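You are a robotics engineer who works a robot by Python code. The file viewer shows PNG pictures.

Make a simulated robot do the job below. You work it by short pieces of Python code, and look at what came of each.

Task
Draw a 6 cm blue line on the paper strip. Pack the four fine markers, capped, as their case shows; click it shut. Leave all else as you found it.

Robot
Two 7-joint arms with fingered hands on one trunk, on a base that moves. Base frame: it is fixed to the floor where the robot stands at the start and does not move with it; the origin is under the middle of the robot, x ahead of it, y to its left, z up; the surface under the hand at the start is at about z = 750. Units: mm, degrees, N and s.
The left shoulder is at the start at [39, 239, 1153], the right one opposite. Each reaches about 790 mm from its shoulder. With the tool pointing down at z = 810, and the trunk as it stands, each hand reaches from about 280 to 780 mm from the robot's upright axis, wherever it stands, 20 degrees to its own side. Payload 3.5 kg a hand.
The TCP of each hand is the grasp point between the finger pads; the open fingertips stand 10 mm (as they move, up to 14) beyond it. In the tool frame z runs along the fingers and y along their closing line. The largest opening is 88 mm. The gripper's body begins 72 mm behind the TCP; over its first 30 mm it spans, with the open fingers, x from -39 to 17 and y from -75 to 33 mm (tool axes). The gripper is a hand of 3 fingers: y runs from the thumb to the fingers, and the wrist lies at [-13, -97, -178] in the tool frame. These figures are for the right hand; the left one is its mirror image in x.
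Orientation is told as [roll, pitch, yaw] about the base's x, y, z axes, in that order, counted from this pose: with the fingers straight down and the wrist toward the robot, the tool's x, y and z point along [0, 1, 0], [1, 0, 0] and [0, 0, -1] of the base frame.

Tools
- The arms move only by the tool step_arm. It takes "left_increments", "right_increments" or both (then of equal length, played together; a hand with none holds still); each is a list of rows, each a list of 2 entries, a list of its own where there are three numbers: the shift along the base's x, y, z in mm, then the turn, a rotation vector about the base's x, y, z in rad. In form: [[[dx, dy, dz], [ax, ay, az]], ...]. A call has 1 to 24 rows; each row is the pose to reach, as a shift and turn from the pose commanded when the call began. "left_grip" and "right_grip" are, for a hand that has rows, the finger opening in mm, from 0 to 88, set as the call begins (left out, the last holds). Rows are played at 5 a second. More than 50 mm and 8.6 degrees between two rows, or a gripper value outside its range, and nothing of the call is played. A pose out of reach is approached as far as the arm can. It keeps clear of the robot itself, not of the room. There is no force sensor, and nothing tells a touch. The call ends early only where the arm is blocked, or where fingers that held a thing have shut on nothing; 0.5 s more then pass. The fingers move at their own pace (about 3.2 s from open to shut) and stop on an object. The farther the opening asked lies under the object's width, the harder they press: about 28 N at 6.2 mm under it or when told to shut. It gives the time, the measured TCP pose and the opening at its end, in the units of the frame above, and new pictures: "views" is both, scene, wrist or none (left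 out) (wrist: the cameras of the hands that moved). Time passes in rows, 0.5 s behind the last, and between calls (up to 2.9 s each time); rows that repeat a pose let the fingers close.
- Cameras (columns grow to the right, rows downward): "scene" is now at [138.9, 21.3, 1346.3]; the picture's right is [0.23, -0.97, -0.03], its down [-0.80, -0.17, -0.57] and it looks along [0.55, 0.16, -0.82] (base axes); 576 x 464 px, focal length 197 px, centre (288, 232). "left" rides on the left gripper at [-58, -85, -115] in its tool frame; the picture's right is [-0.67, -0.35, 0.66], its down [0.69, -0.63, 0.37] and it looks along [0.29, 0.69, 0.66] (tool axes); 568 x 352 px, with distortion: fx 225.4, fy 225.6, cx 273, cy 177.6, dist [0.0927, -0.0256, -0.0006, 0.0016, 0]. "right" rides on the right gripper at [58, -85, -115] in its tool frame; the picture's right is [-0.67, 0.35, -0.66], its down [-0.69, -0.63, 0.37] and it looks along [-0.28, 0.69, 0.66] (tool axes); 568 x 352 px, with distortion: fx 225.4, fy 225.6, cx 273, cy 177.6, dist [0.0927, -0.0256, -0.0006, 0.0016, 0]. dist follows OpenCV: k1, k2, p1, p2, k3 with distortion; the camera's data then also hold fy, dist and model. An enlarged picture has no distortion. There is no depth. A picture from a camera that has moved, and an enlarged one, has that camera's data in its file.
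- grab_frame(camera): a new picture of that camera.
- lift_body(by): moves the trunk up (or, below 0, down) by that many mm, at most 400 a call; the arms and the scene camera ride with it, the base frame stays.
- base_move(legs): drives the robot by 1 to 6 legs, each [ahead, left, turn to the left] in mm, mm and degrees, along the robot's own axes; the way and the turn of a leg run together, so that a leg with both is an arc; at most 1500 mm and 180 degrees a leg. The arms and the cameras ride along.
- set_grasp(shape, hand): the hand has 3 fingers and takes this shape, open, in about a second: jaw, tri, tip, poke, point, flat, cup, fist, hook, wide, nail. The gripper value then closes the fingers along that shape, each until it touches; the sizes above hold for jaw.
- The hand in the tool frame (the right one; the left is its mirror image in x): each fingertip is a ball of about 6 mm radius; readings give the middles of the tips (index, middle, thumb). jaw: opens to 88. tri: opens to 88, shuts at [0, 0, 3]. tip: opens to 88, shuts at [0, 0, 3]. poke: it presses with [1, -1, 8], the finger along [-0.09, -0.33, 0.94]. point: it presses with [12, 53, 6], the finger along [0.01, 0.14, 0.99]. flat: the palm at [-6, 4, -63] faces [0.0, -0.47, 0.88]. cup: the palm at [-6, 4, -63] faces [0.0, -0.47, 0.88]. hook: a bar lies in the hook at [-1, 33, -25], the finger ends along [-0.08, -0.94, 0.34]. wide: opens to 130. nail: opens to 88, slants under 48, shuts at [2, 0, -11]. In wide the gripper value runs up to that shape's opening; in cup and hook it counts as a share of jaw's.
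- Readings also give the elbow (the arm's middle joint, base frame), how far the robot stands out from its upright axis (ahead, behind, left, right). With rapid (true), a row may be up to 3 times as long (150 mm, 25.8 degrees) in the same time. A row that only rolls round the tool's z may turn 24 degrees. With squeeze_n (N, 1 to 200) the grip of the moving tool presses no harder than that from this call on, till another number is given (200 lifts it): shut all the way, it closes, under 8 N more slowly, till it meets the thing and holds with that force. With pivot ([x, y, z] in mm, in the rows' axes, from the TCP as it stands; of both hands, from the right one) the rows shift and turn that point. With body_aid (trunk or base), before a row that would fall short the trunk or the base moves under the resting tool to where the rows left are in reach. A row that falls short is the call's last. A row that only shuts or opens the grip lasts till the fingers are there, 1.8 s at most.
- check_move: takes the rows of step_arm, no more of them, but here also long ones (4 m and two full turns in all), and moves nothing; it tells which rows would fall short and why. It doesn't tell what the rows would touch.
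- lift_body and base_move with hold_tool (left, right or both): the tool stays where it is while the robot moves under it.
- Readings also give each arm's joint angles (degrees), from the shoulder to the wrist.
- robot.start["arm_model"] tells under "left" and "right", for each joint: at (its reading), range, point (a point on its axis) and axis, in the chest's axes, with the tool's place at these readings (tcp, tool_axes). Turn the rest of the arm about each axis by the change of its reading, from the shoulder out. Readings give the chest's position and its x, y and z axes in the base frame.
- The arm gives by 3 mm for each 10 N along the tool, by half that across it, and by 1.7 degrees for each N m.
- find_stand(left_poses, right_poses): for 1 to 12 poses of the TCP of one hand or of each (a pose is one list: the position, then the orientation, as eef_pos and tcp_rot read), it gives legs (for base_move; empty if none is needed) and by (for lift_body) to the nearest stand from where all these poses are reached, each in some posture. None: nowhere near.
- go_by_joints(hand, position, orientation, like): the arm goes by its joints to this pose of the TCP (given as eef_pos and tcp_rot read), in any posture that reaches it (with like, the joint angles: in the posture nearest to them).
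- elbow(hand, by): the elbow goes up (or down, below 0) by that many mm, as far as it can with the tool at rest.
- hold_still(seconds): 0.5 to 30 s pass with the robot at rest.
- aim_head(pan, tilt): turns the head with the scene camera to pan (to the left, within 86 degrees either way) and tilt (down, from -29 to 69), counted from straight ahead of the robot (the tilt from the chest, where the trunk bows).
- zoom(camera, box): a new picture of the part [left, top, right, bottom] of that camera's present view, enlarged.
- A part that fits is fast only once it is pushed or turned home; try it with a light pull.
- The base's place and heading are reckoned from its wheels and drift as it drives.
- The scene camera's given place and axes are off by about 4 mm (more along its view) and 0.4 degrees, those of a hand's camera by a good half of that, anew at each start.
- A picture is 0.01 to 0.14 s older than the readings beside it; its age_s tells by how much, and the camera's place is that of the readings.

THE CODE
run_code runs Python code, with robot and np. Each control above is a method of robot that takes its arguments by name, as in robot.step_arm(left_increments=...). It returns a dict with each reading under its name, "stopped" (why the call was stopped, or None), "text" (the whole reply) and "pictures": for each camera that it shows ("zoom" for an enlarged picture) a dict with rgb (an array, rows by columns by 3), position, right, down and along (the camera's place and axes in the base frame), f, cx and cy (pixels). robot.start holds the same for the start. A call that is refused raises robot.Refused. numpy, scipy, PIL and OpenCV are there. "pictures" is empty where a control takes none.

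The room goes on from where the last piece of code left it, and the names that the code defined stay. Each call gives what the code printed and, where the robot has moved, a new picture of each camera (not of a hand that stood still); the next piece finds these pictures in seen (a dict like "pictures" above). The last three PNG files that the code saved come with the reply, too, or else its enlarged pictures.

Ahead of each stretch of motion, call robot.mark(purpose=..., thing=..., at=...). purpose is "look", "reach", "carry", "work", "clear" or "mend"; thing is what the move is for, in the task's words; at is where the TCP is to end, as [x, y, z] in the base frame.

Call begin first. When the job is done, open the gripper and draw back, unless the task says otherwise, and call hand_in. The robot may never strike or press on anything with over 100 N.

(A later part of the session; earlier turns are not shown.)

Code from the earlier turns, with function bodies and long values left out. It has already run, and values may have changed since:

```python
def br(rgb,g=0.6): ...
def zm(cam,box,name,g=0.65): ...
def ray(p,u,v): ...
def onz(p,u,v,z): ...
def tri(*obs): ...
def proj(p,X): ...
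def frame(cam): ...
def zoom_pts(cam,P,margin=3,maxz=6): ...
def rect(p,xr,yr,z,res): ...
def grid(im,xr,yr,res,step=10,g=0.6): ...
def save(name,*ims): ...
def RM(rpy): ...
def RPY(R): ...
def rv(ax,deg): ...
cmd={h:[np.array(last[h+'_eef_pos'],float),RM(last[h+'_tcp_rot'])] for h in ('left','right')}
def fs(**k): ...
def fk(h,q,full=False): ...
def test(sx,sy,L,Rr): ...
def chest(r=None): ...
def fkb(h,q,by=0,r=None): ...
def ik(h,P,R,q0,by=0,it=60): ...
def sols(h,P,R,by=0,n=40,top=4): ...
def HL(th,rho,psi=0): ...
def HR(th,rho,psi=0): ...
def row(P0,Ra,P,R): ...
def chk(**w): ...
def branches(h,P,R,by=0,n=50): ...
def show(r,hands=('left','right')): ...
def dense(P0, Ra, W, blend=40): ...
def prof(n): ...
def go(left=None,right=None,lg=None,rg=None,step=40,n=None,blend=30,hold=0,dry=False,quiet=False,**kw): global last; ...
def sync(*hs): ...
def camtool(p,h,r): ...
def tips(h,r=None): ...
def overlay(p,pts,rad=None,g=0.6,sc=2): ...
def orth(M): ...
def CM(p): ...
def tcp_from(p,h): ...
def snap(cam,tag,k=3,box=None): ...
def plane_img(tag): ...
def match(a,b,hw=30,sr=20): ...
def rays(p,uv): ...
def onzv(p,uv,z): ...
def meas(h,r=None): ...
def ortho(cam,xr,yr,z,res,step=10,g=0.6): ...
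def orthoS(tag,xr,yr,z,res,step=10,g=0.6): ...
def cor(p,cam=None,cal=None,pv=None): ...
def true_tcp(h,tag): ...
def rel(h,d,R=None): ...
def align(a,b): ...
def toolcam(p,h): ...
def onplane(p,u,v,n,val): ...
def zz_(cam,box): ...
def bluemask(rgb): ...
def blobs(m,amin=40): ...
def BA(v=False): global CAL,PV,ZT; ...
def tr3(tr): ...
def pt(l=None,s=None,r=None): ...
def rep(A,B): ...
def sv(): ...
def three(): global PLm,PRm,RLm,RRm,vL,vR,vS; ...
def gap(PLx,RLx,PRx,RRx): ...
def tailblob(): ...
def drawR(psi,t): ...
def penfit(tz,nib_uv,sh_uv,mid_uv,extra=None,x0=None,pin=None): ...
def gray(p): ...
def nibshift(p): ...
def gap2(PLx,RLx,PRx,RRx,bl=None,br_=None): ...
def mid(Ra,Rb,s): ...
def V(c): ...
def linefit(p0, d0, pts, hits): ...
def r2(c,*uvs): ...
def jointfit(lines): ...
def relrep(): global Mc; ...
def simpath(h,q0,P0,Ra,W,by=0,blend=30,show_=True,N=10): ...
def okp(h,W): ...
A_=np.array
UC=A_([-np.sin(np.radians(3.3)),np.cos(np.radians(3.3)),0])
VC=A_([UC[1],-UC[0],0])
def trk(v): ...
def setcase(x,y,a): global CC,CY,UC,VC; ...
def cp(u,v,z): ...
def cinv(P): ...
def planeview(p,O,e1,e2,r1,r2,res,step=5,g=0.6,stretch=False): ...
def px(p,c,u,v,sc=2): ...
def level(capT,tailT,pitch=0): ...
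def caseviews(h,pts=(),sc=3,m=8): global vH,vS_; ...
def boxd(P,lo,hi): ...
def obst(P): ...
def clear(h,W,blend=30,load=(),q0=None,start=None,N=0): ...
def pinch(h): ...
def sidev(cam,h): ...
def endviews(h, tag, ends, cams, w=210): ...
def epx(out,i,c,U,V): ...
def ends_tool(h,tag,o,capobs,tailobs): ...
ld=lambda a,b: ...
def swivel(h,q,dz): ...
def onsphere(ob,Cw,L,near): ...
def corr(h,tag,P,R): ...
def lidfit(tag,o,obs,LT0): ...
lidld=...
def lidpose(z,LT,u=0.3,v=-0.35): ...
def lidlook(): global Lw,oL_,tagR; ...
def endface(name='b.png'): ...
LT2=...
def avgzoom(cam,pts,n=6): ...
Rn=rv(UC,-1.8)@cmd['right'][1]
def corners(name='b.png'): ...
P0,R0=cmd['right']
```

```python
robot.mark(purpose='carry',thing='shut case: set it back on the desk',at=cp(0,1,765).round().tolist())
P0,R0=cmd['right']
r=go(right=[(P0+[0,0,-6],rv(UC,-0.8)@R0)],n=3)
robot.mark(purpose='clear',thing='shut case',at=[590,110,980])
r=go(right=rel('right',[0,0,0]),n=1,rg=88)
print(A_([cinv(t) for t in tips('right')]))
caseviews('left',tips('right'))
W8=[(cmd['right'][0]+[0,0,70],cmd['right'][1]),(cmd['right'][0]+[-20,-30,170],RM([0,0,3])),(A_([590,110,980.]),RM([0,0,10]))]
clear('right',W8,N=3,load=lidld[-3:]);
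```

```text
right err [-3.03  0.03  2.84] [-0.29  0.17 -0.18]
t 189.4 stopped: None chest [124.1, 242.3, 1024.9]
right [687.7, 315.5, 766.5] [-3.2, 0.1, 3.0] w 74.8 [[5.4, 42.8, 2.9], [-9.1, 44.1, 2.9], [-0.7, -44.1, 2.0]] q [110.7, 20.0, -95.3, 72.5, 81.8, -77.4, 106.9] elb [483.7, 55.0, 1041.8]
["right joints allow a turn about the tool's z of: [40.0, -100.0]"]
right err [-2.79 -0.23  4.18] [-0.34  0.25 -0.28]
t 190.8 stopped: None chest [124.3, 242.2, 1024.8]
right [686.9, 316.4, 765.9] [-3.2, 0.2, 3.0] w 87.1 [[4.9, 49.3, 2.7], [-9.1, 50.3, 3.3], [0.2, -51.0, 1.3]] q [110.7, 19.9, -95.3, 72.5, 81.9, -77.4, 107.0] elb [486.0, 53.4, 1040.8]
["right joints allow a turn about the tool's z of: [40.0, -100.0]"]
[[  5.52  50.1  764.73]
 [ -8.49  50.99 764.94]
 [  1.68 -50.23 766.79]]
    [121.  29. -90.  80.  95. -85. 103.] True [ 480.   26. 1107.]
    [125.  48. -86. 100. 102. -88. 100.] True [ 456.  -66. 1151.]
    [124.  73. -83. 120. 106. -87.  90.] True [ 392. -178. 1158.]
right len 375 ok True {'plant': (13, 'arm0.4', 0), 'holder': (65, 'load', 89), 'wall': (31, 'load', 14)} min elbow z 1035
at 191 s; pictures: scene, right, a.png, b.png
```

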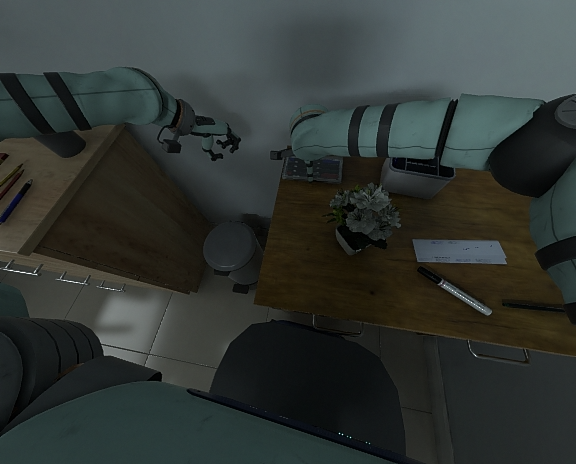

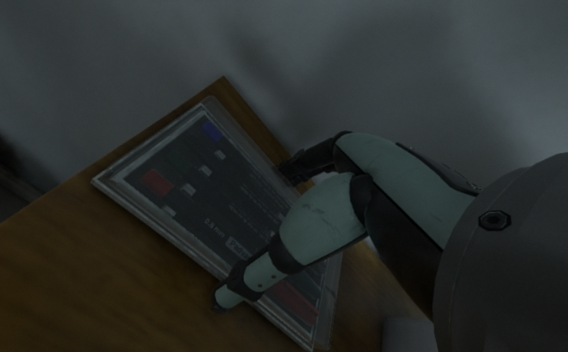

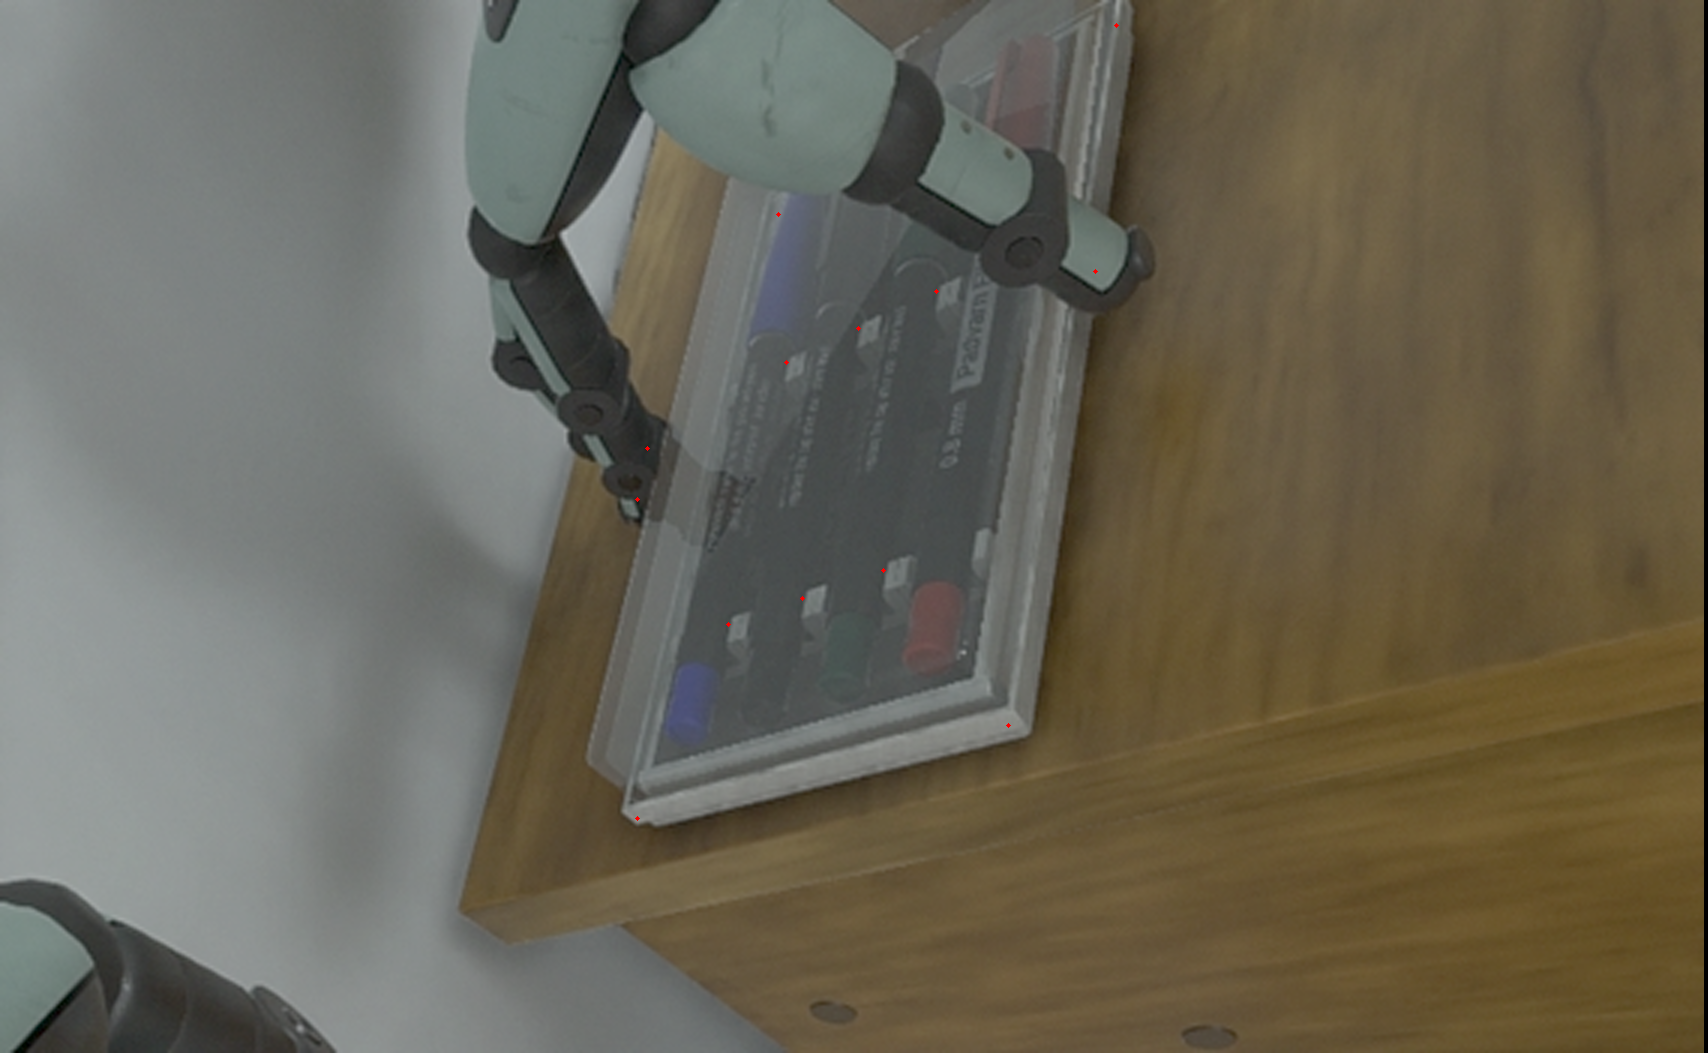

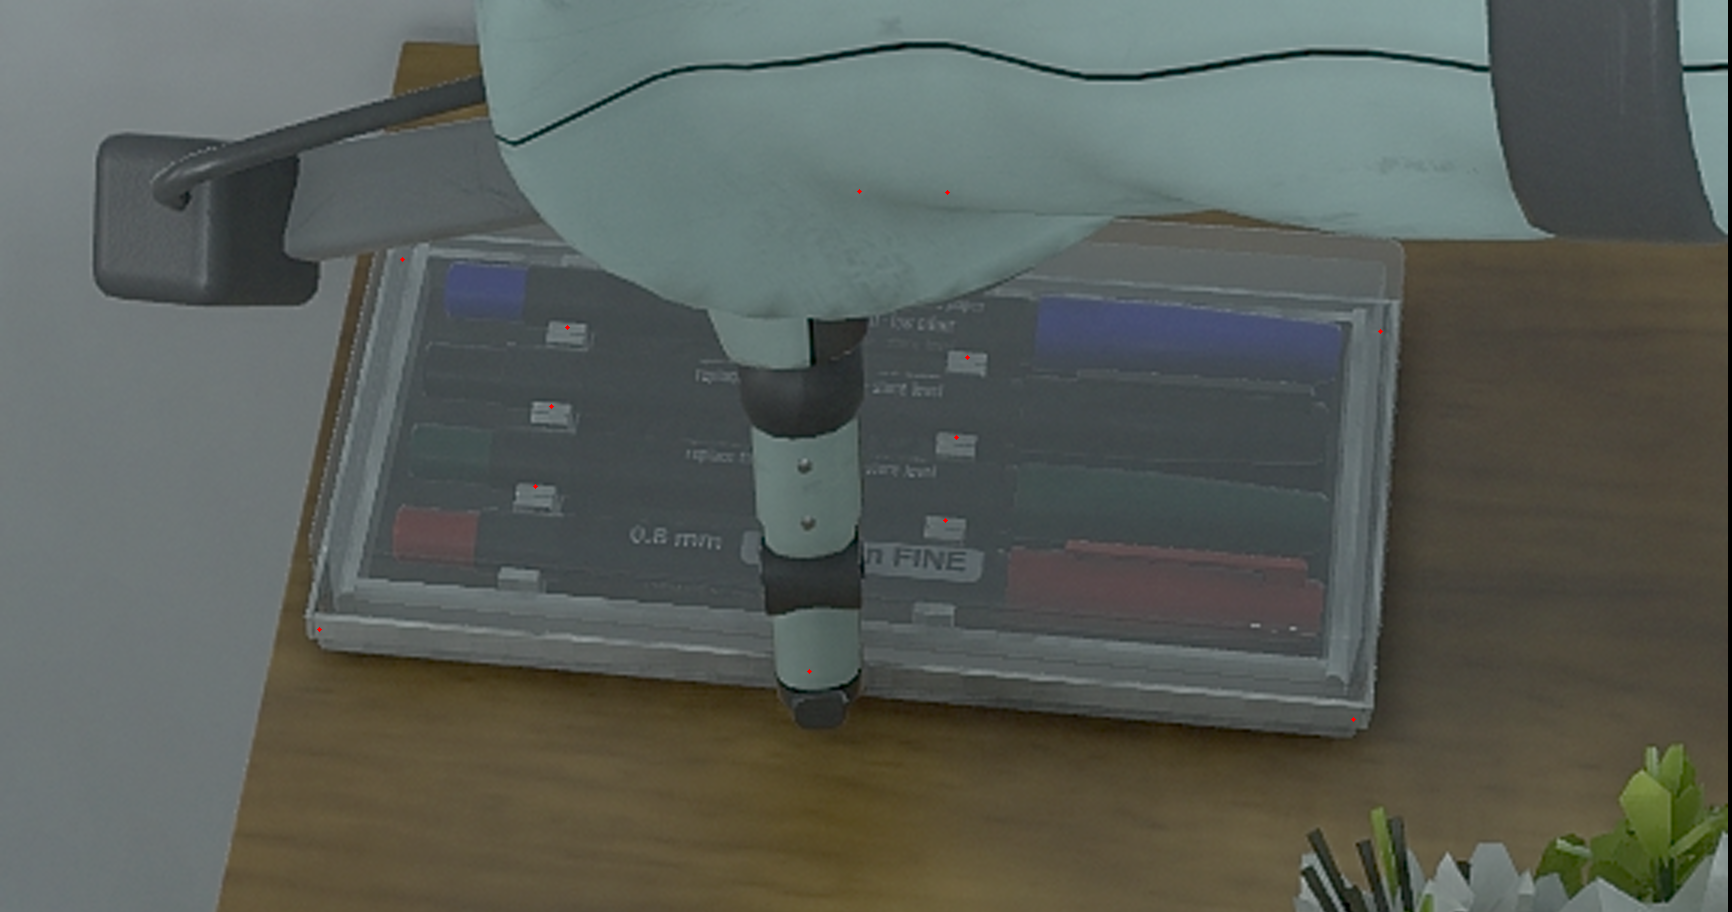

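```python
r=go(right=W8,left=rel('left',[0,0,0]),lg=88,step=38)
snap('scene','S30',3);match('S30','S21');match('S30','S1');BA()
save('a.png',np.vstack([orthoS('S1',(280,800),(-380,440),750,0.7,step=50),orthoS('S30',(280,800),(-380,440),750,0.7,step=50)]))
endface('b.png')
save('c.png',np.vstack([ortho('scene',(470,570),(-150,60),751.5,0.15)[0],ortho('scene',(630,745),(210,420),762,0.15)[0]]))
```

```text
left err [ 0.62  2.09 -2.69] [-0.07  0.23  0.2 ]
right err [-0.97  0.05 -0.86] [-0.14  0.13 -0.33]
t 194.0 stopped: None chest [124.3, 241.2, 1025.4]
left [627.1, 529.1, 829.2] [-0.2, 0.1, -41.7] w 85.7 [[0.4, 50.2, 1.8], [8.2, -3.4, -39.7], [0.1, -49.4, 1.2]] q [102.0, 90.5, -94.6, 106.5, 116.8, -40.6, -0.3] elb [317.8, 737.3, 1095.5]
right [590.0, 107.6, 979.5] [-3.2, 0.9, 12.9] w 85.6 [[5.9, 50.4, 2.2], [-9.1, 50.3, 3.3], [0.2, -51.0, 1.3]] q [124.5, 73.7, -82.5, 120.4, 106.9, -87.5, 90.0] elb [386.2, -179.6, 1157.8]
["left joints allow a turn about the tool's z of: [80.0, -10.0]", "right joints allow a turn about the tool's z of: [100.0, -100.0]"]
S30 S21 624
S30 S1 447
{'left': array([ 1.54, -2.41, -2.75, -0.09,  0.02,  0.2 ]), 'right': array([ 0.84,  1.21, -0.68,  0.14, -0.17,  0.15]), 'scene': array([-0.55,  0.65,  4.98,  0.14,  0.26,  0.16])} 750.1605341654003
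at 194 s; pictures: scene, right, left, a.png, b.png, c.png
```

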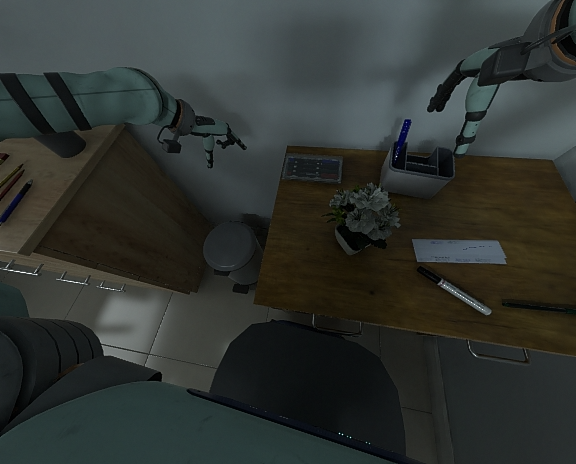

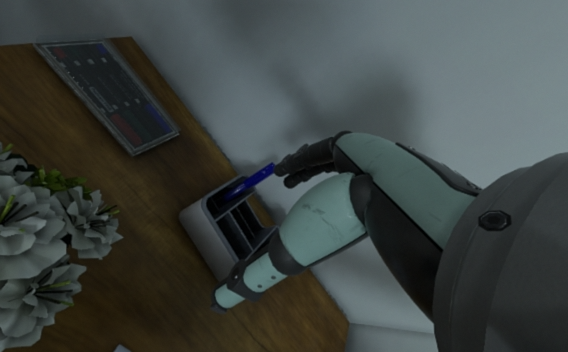

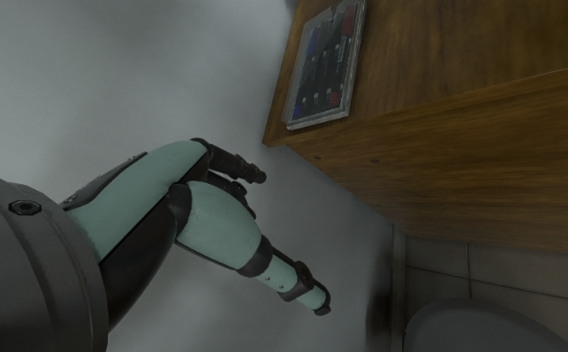

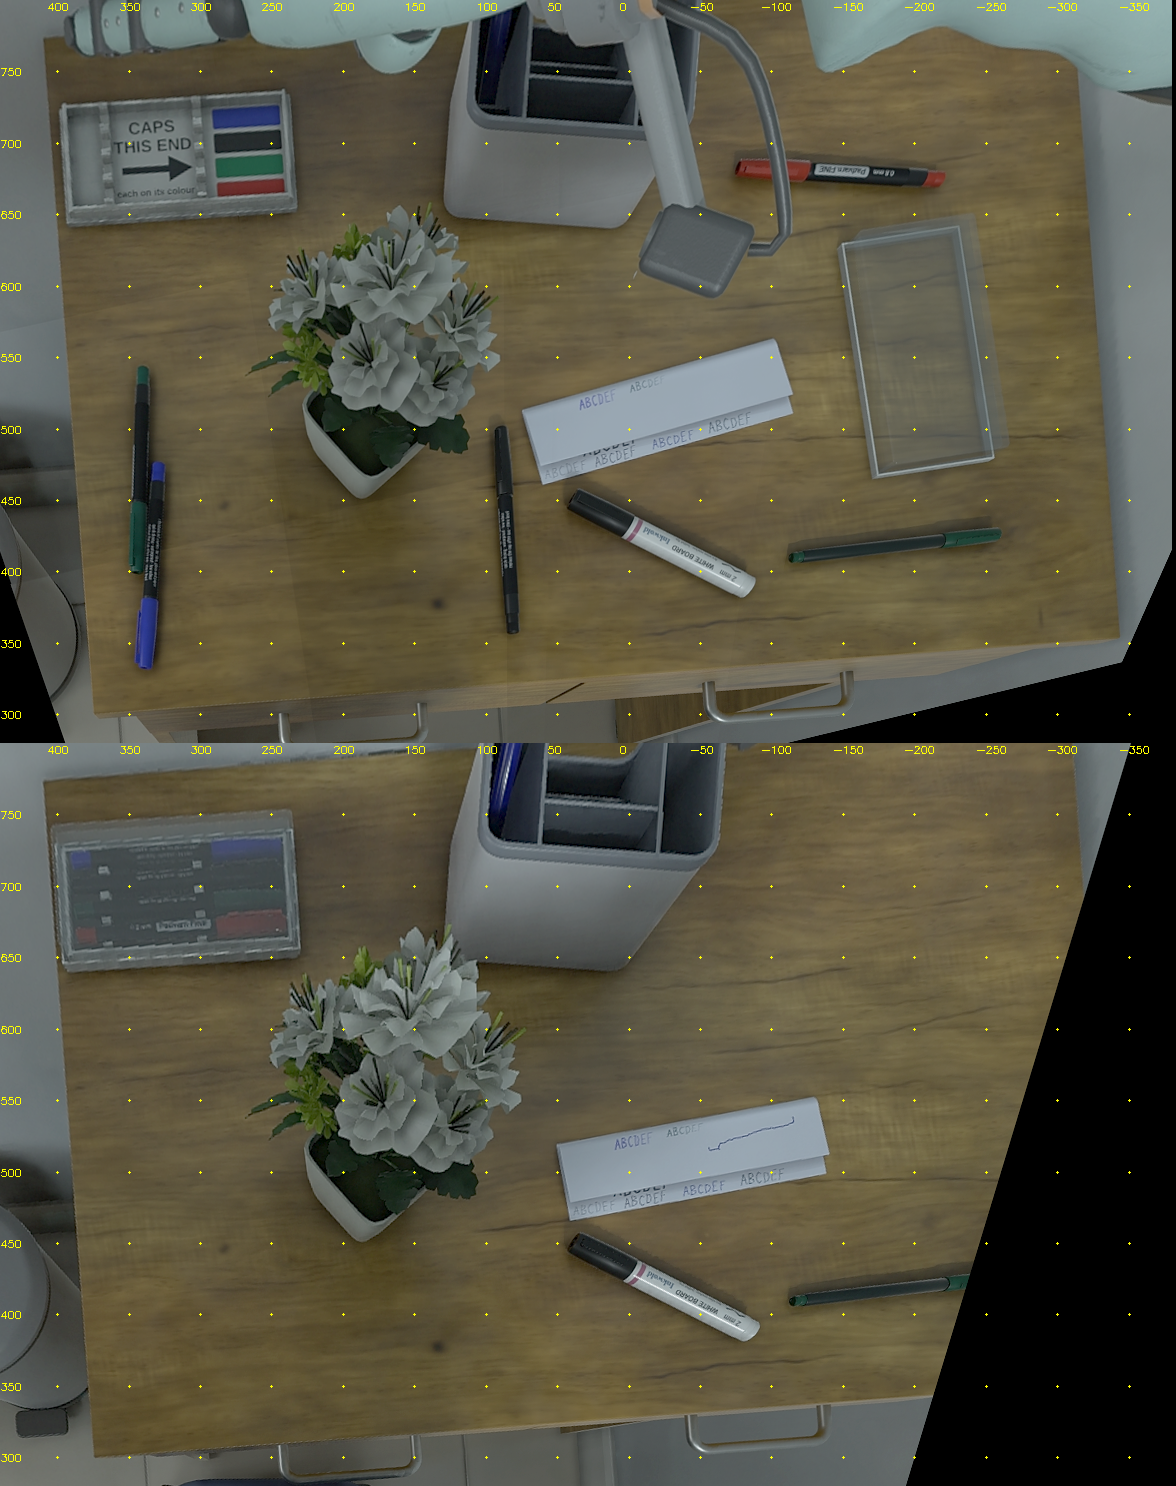

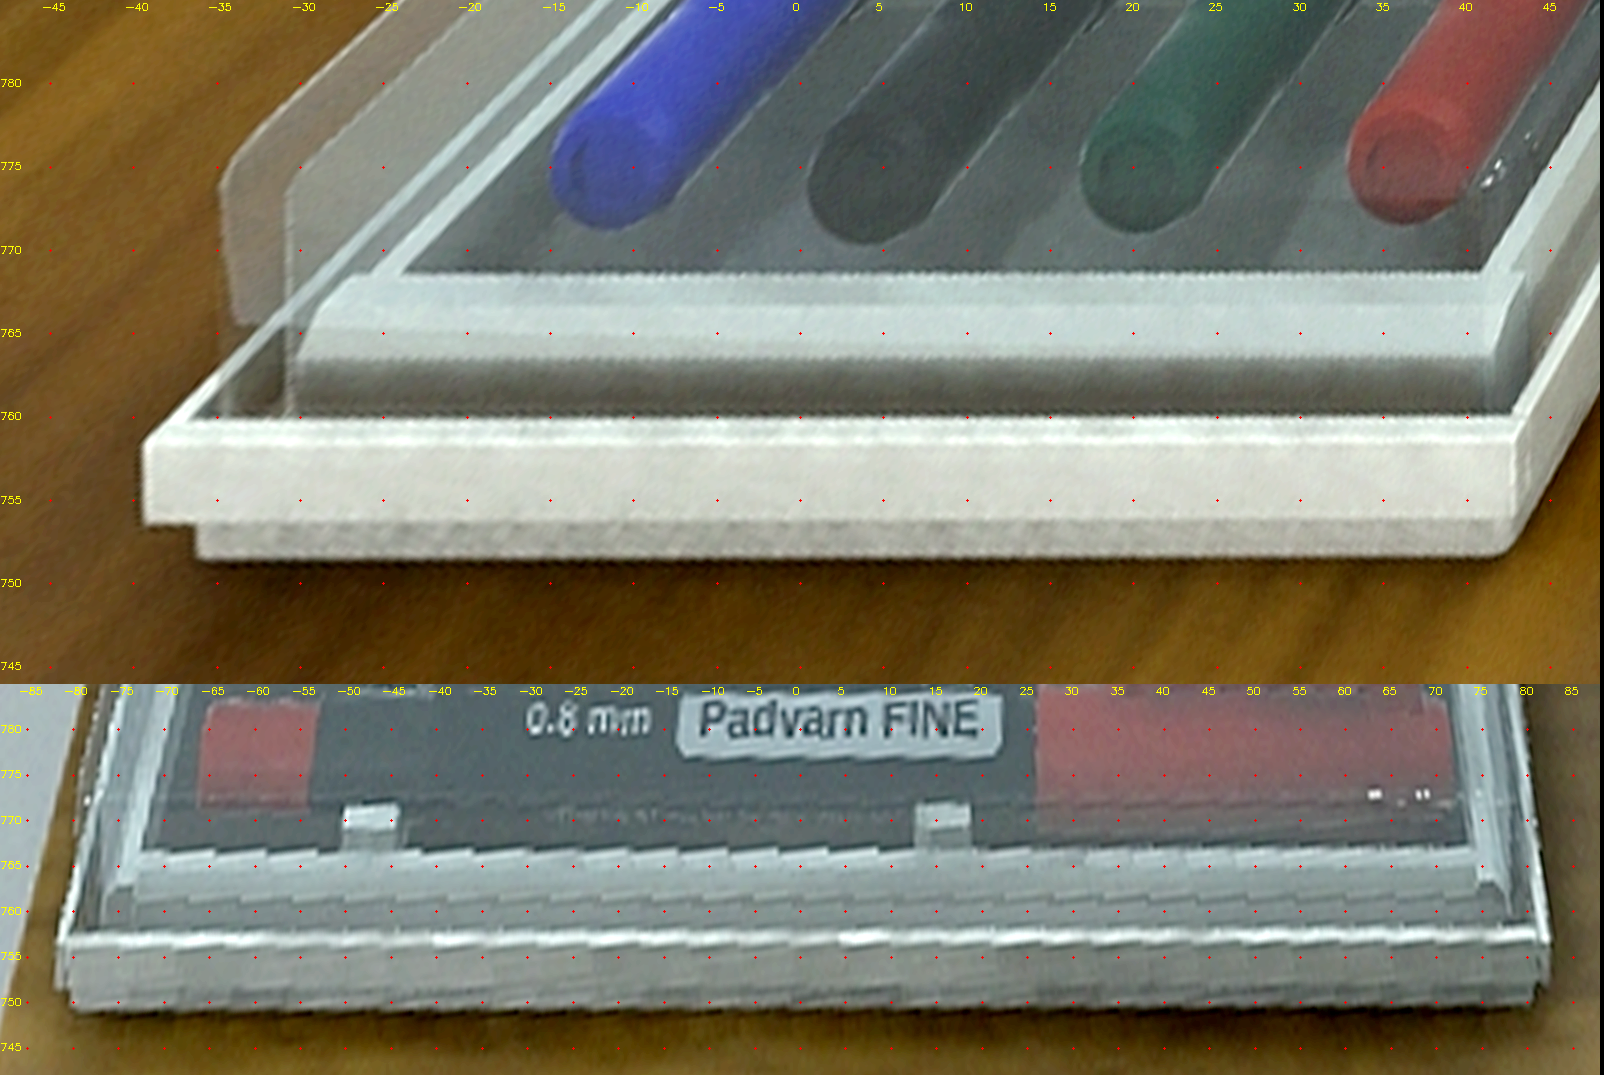

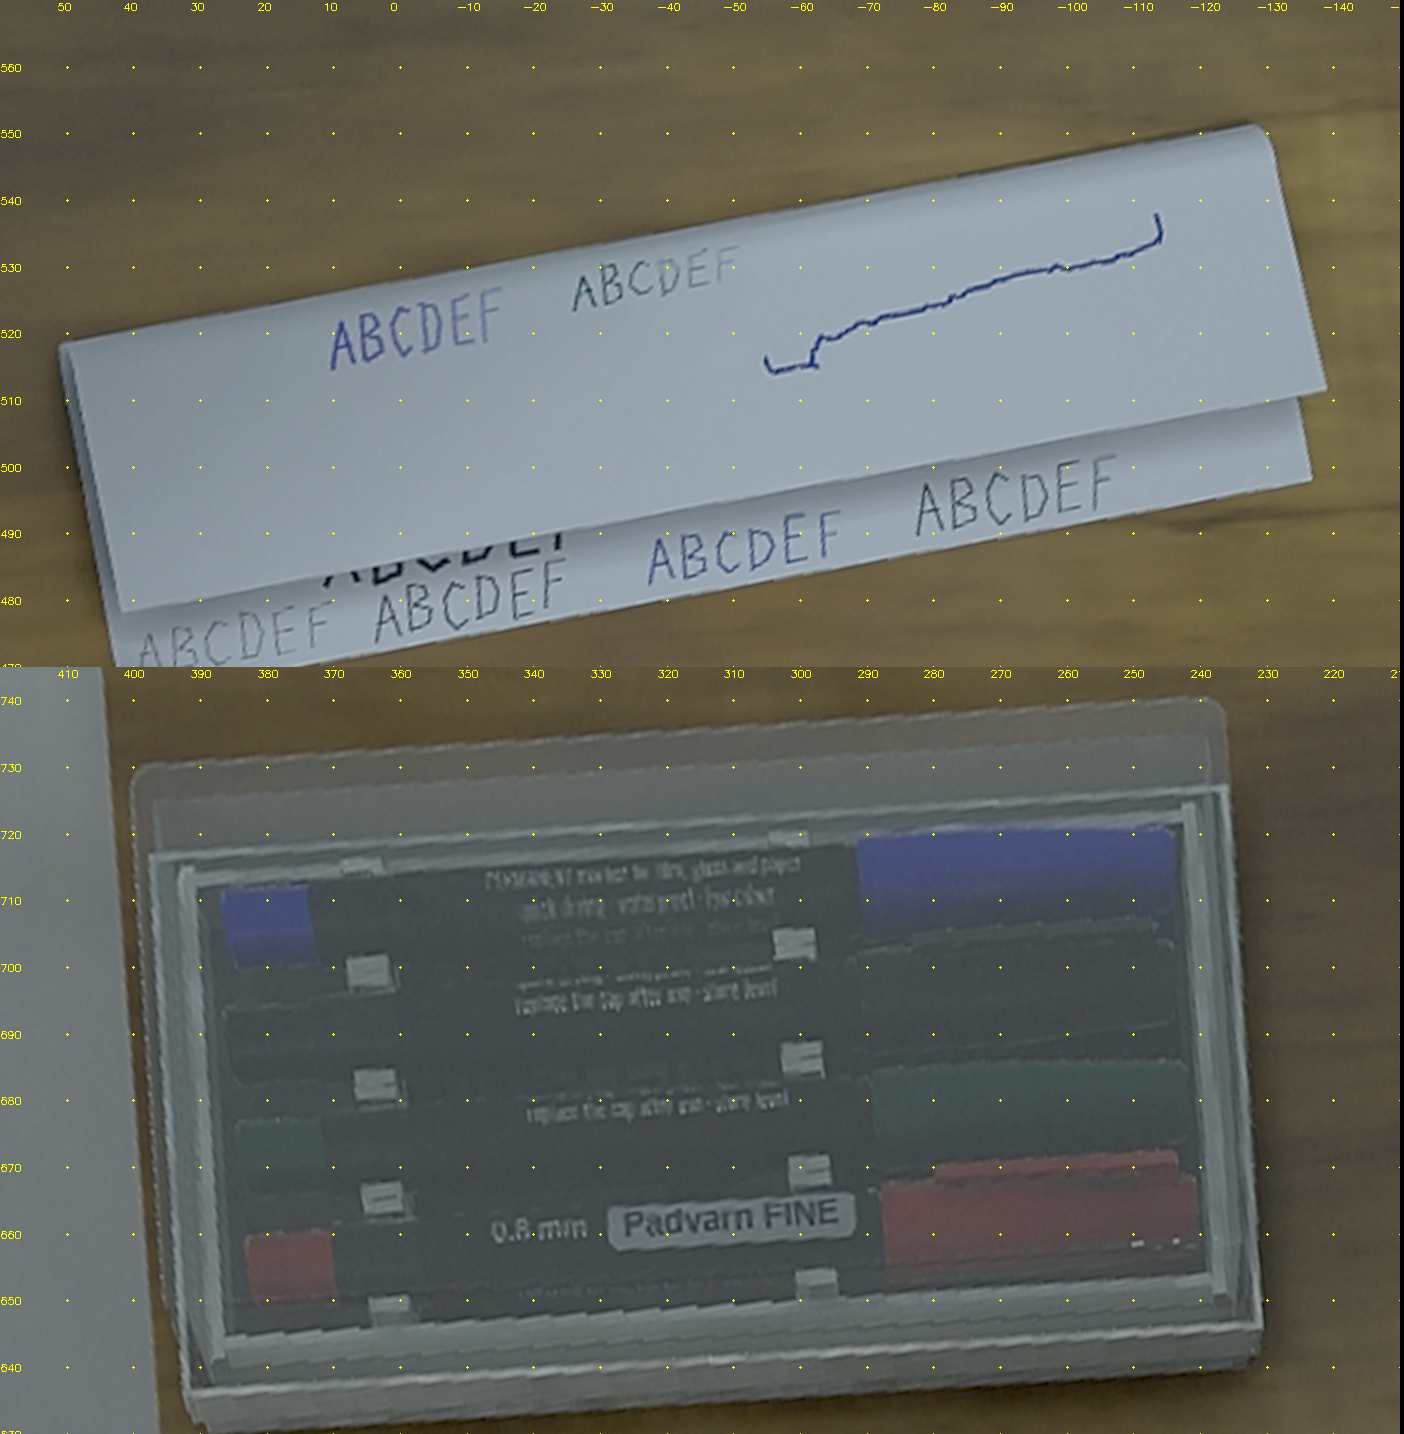

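Request:
hand_in()

```text
Handed in.
```

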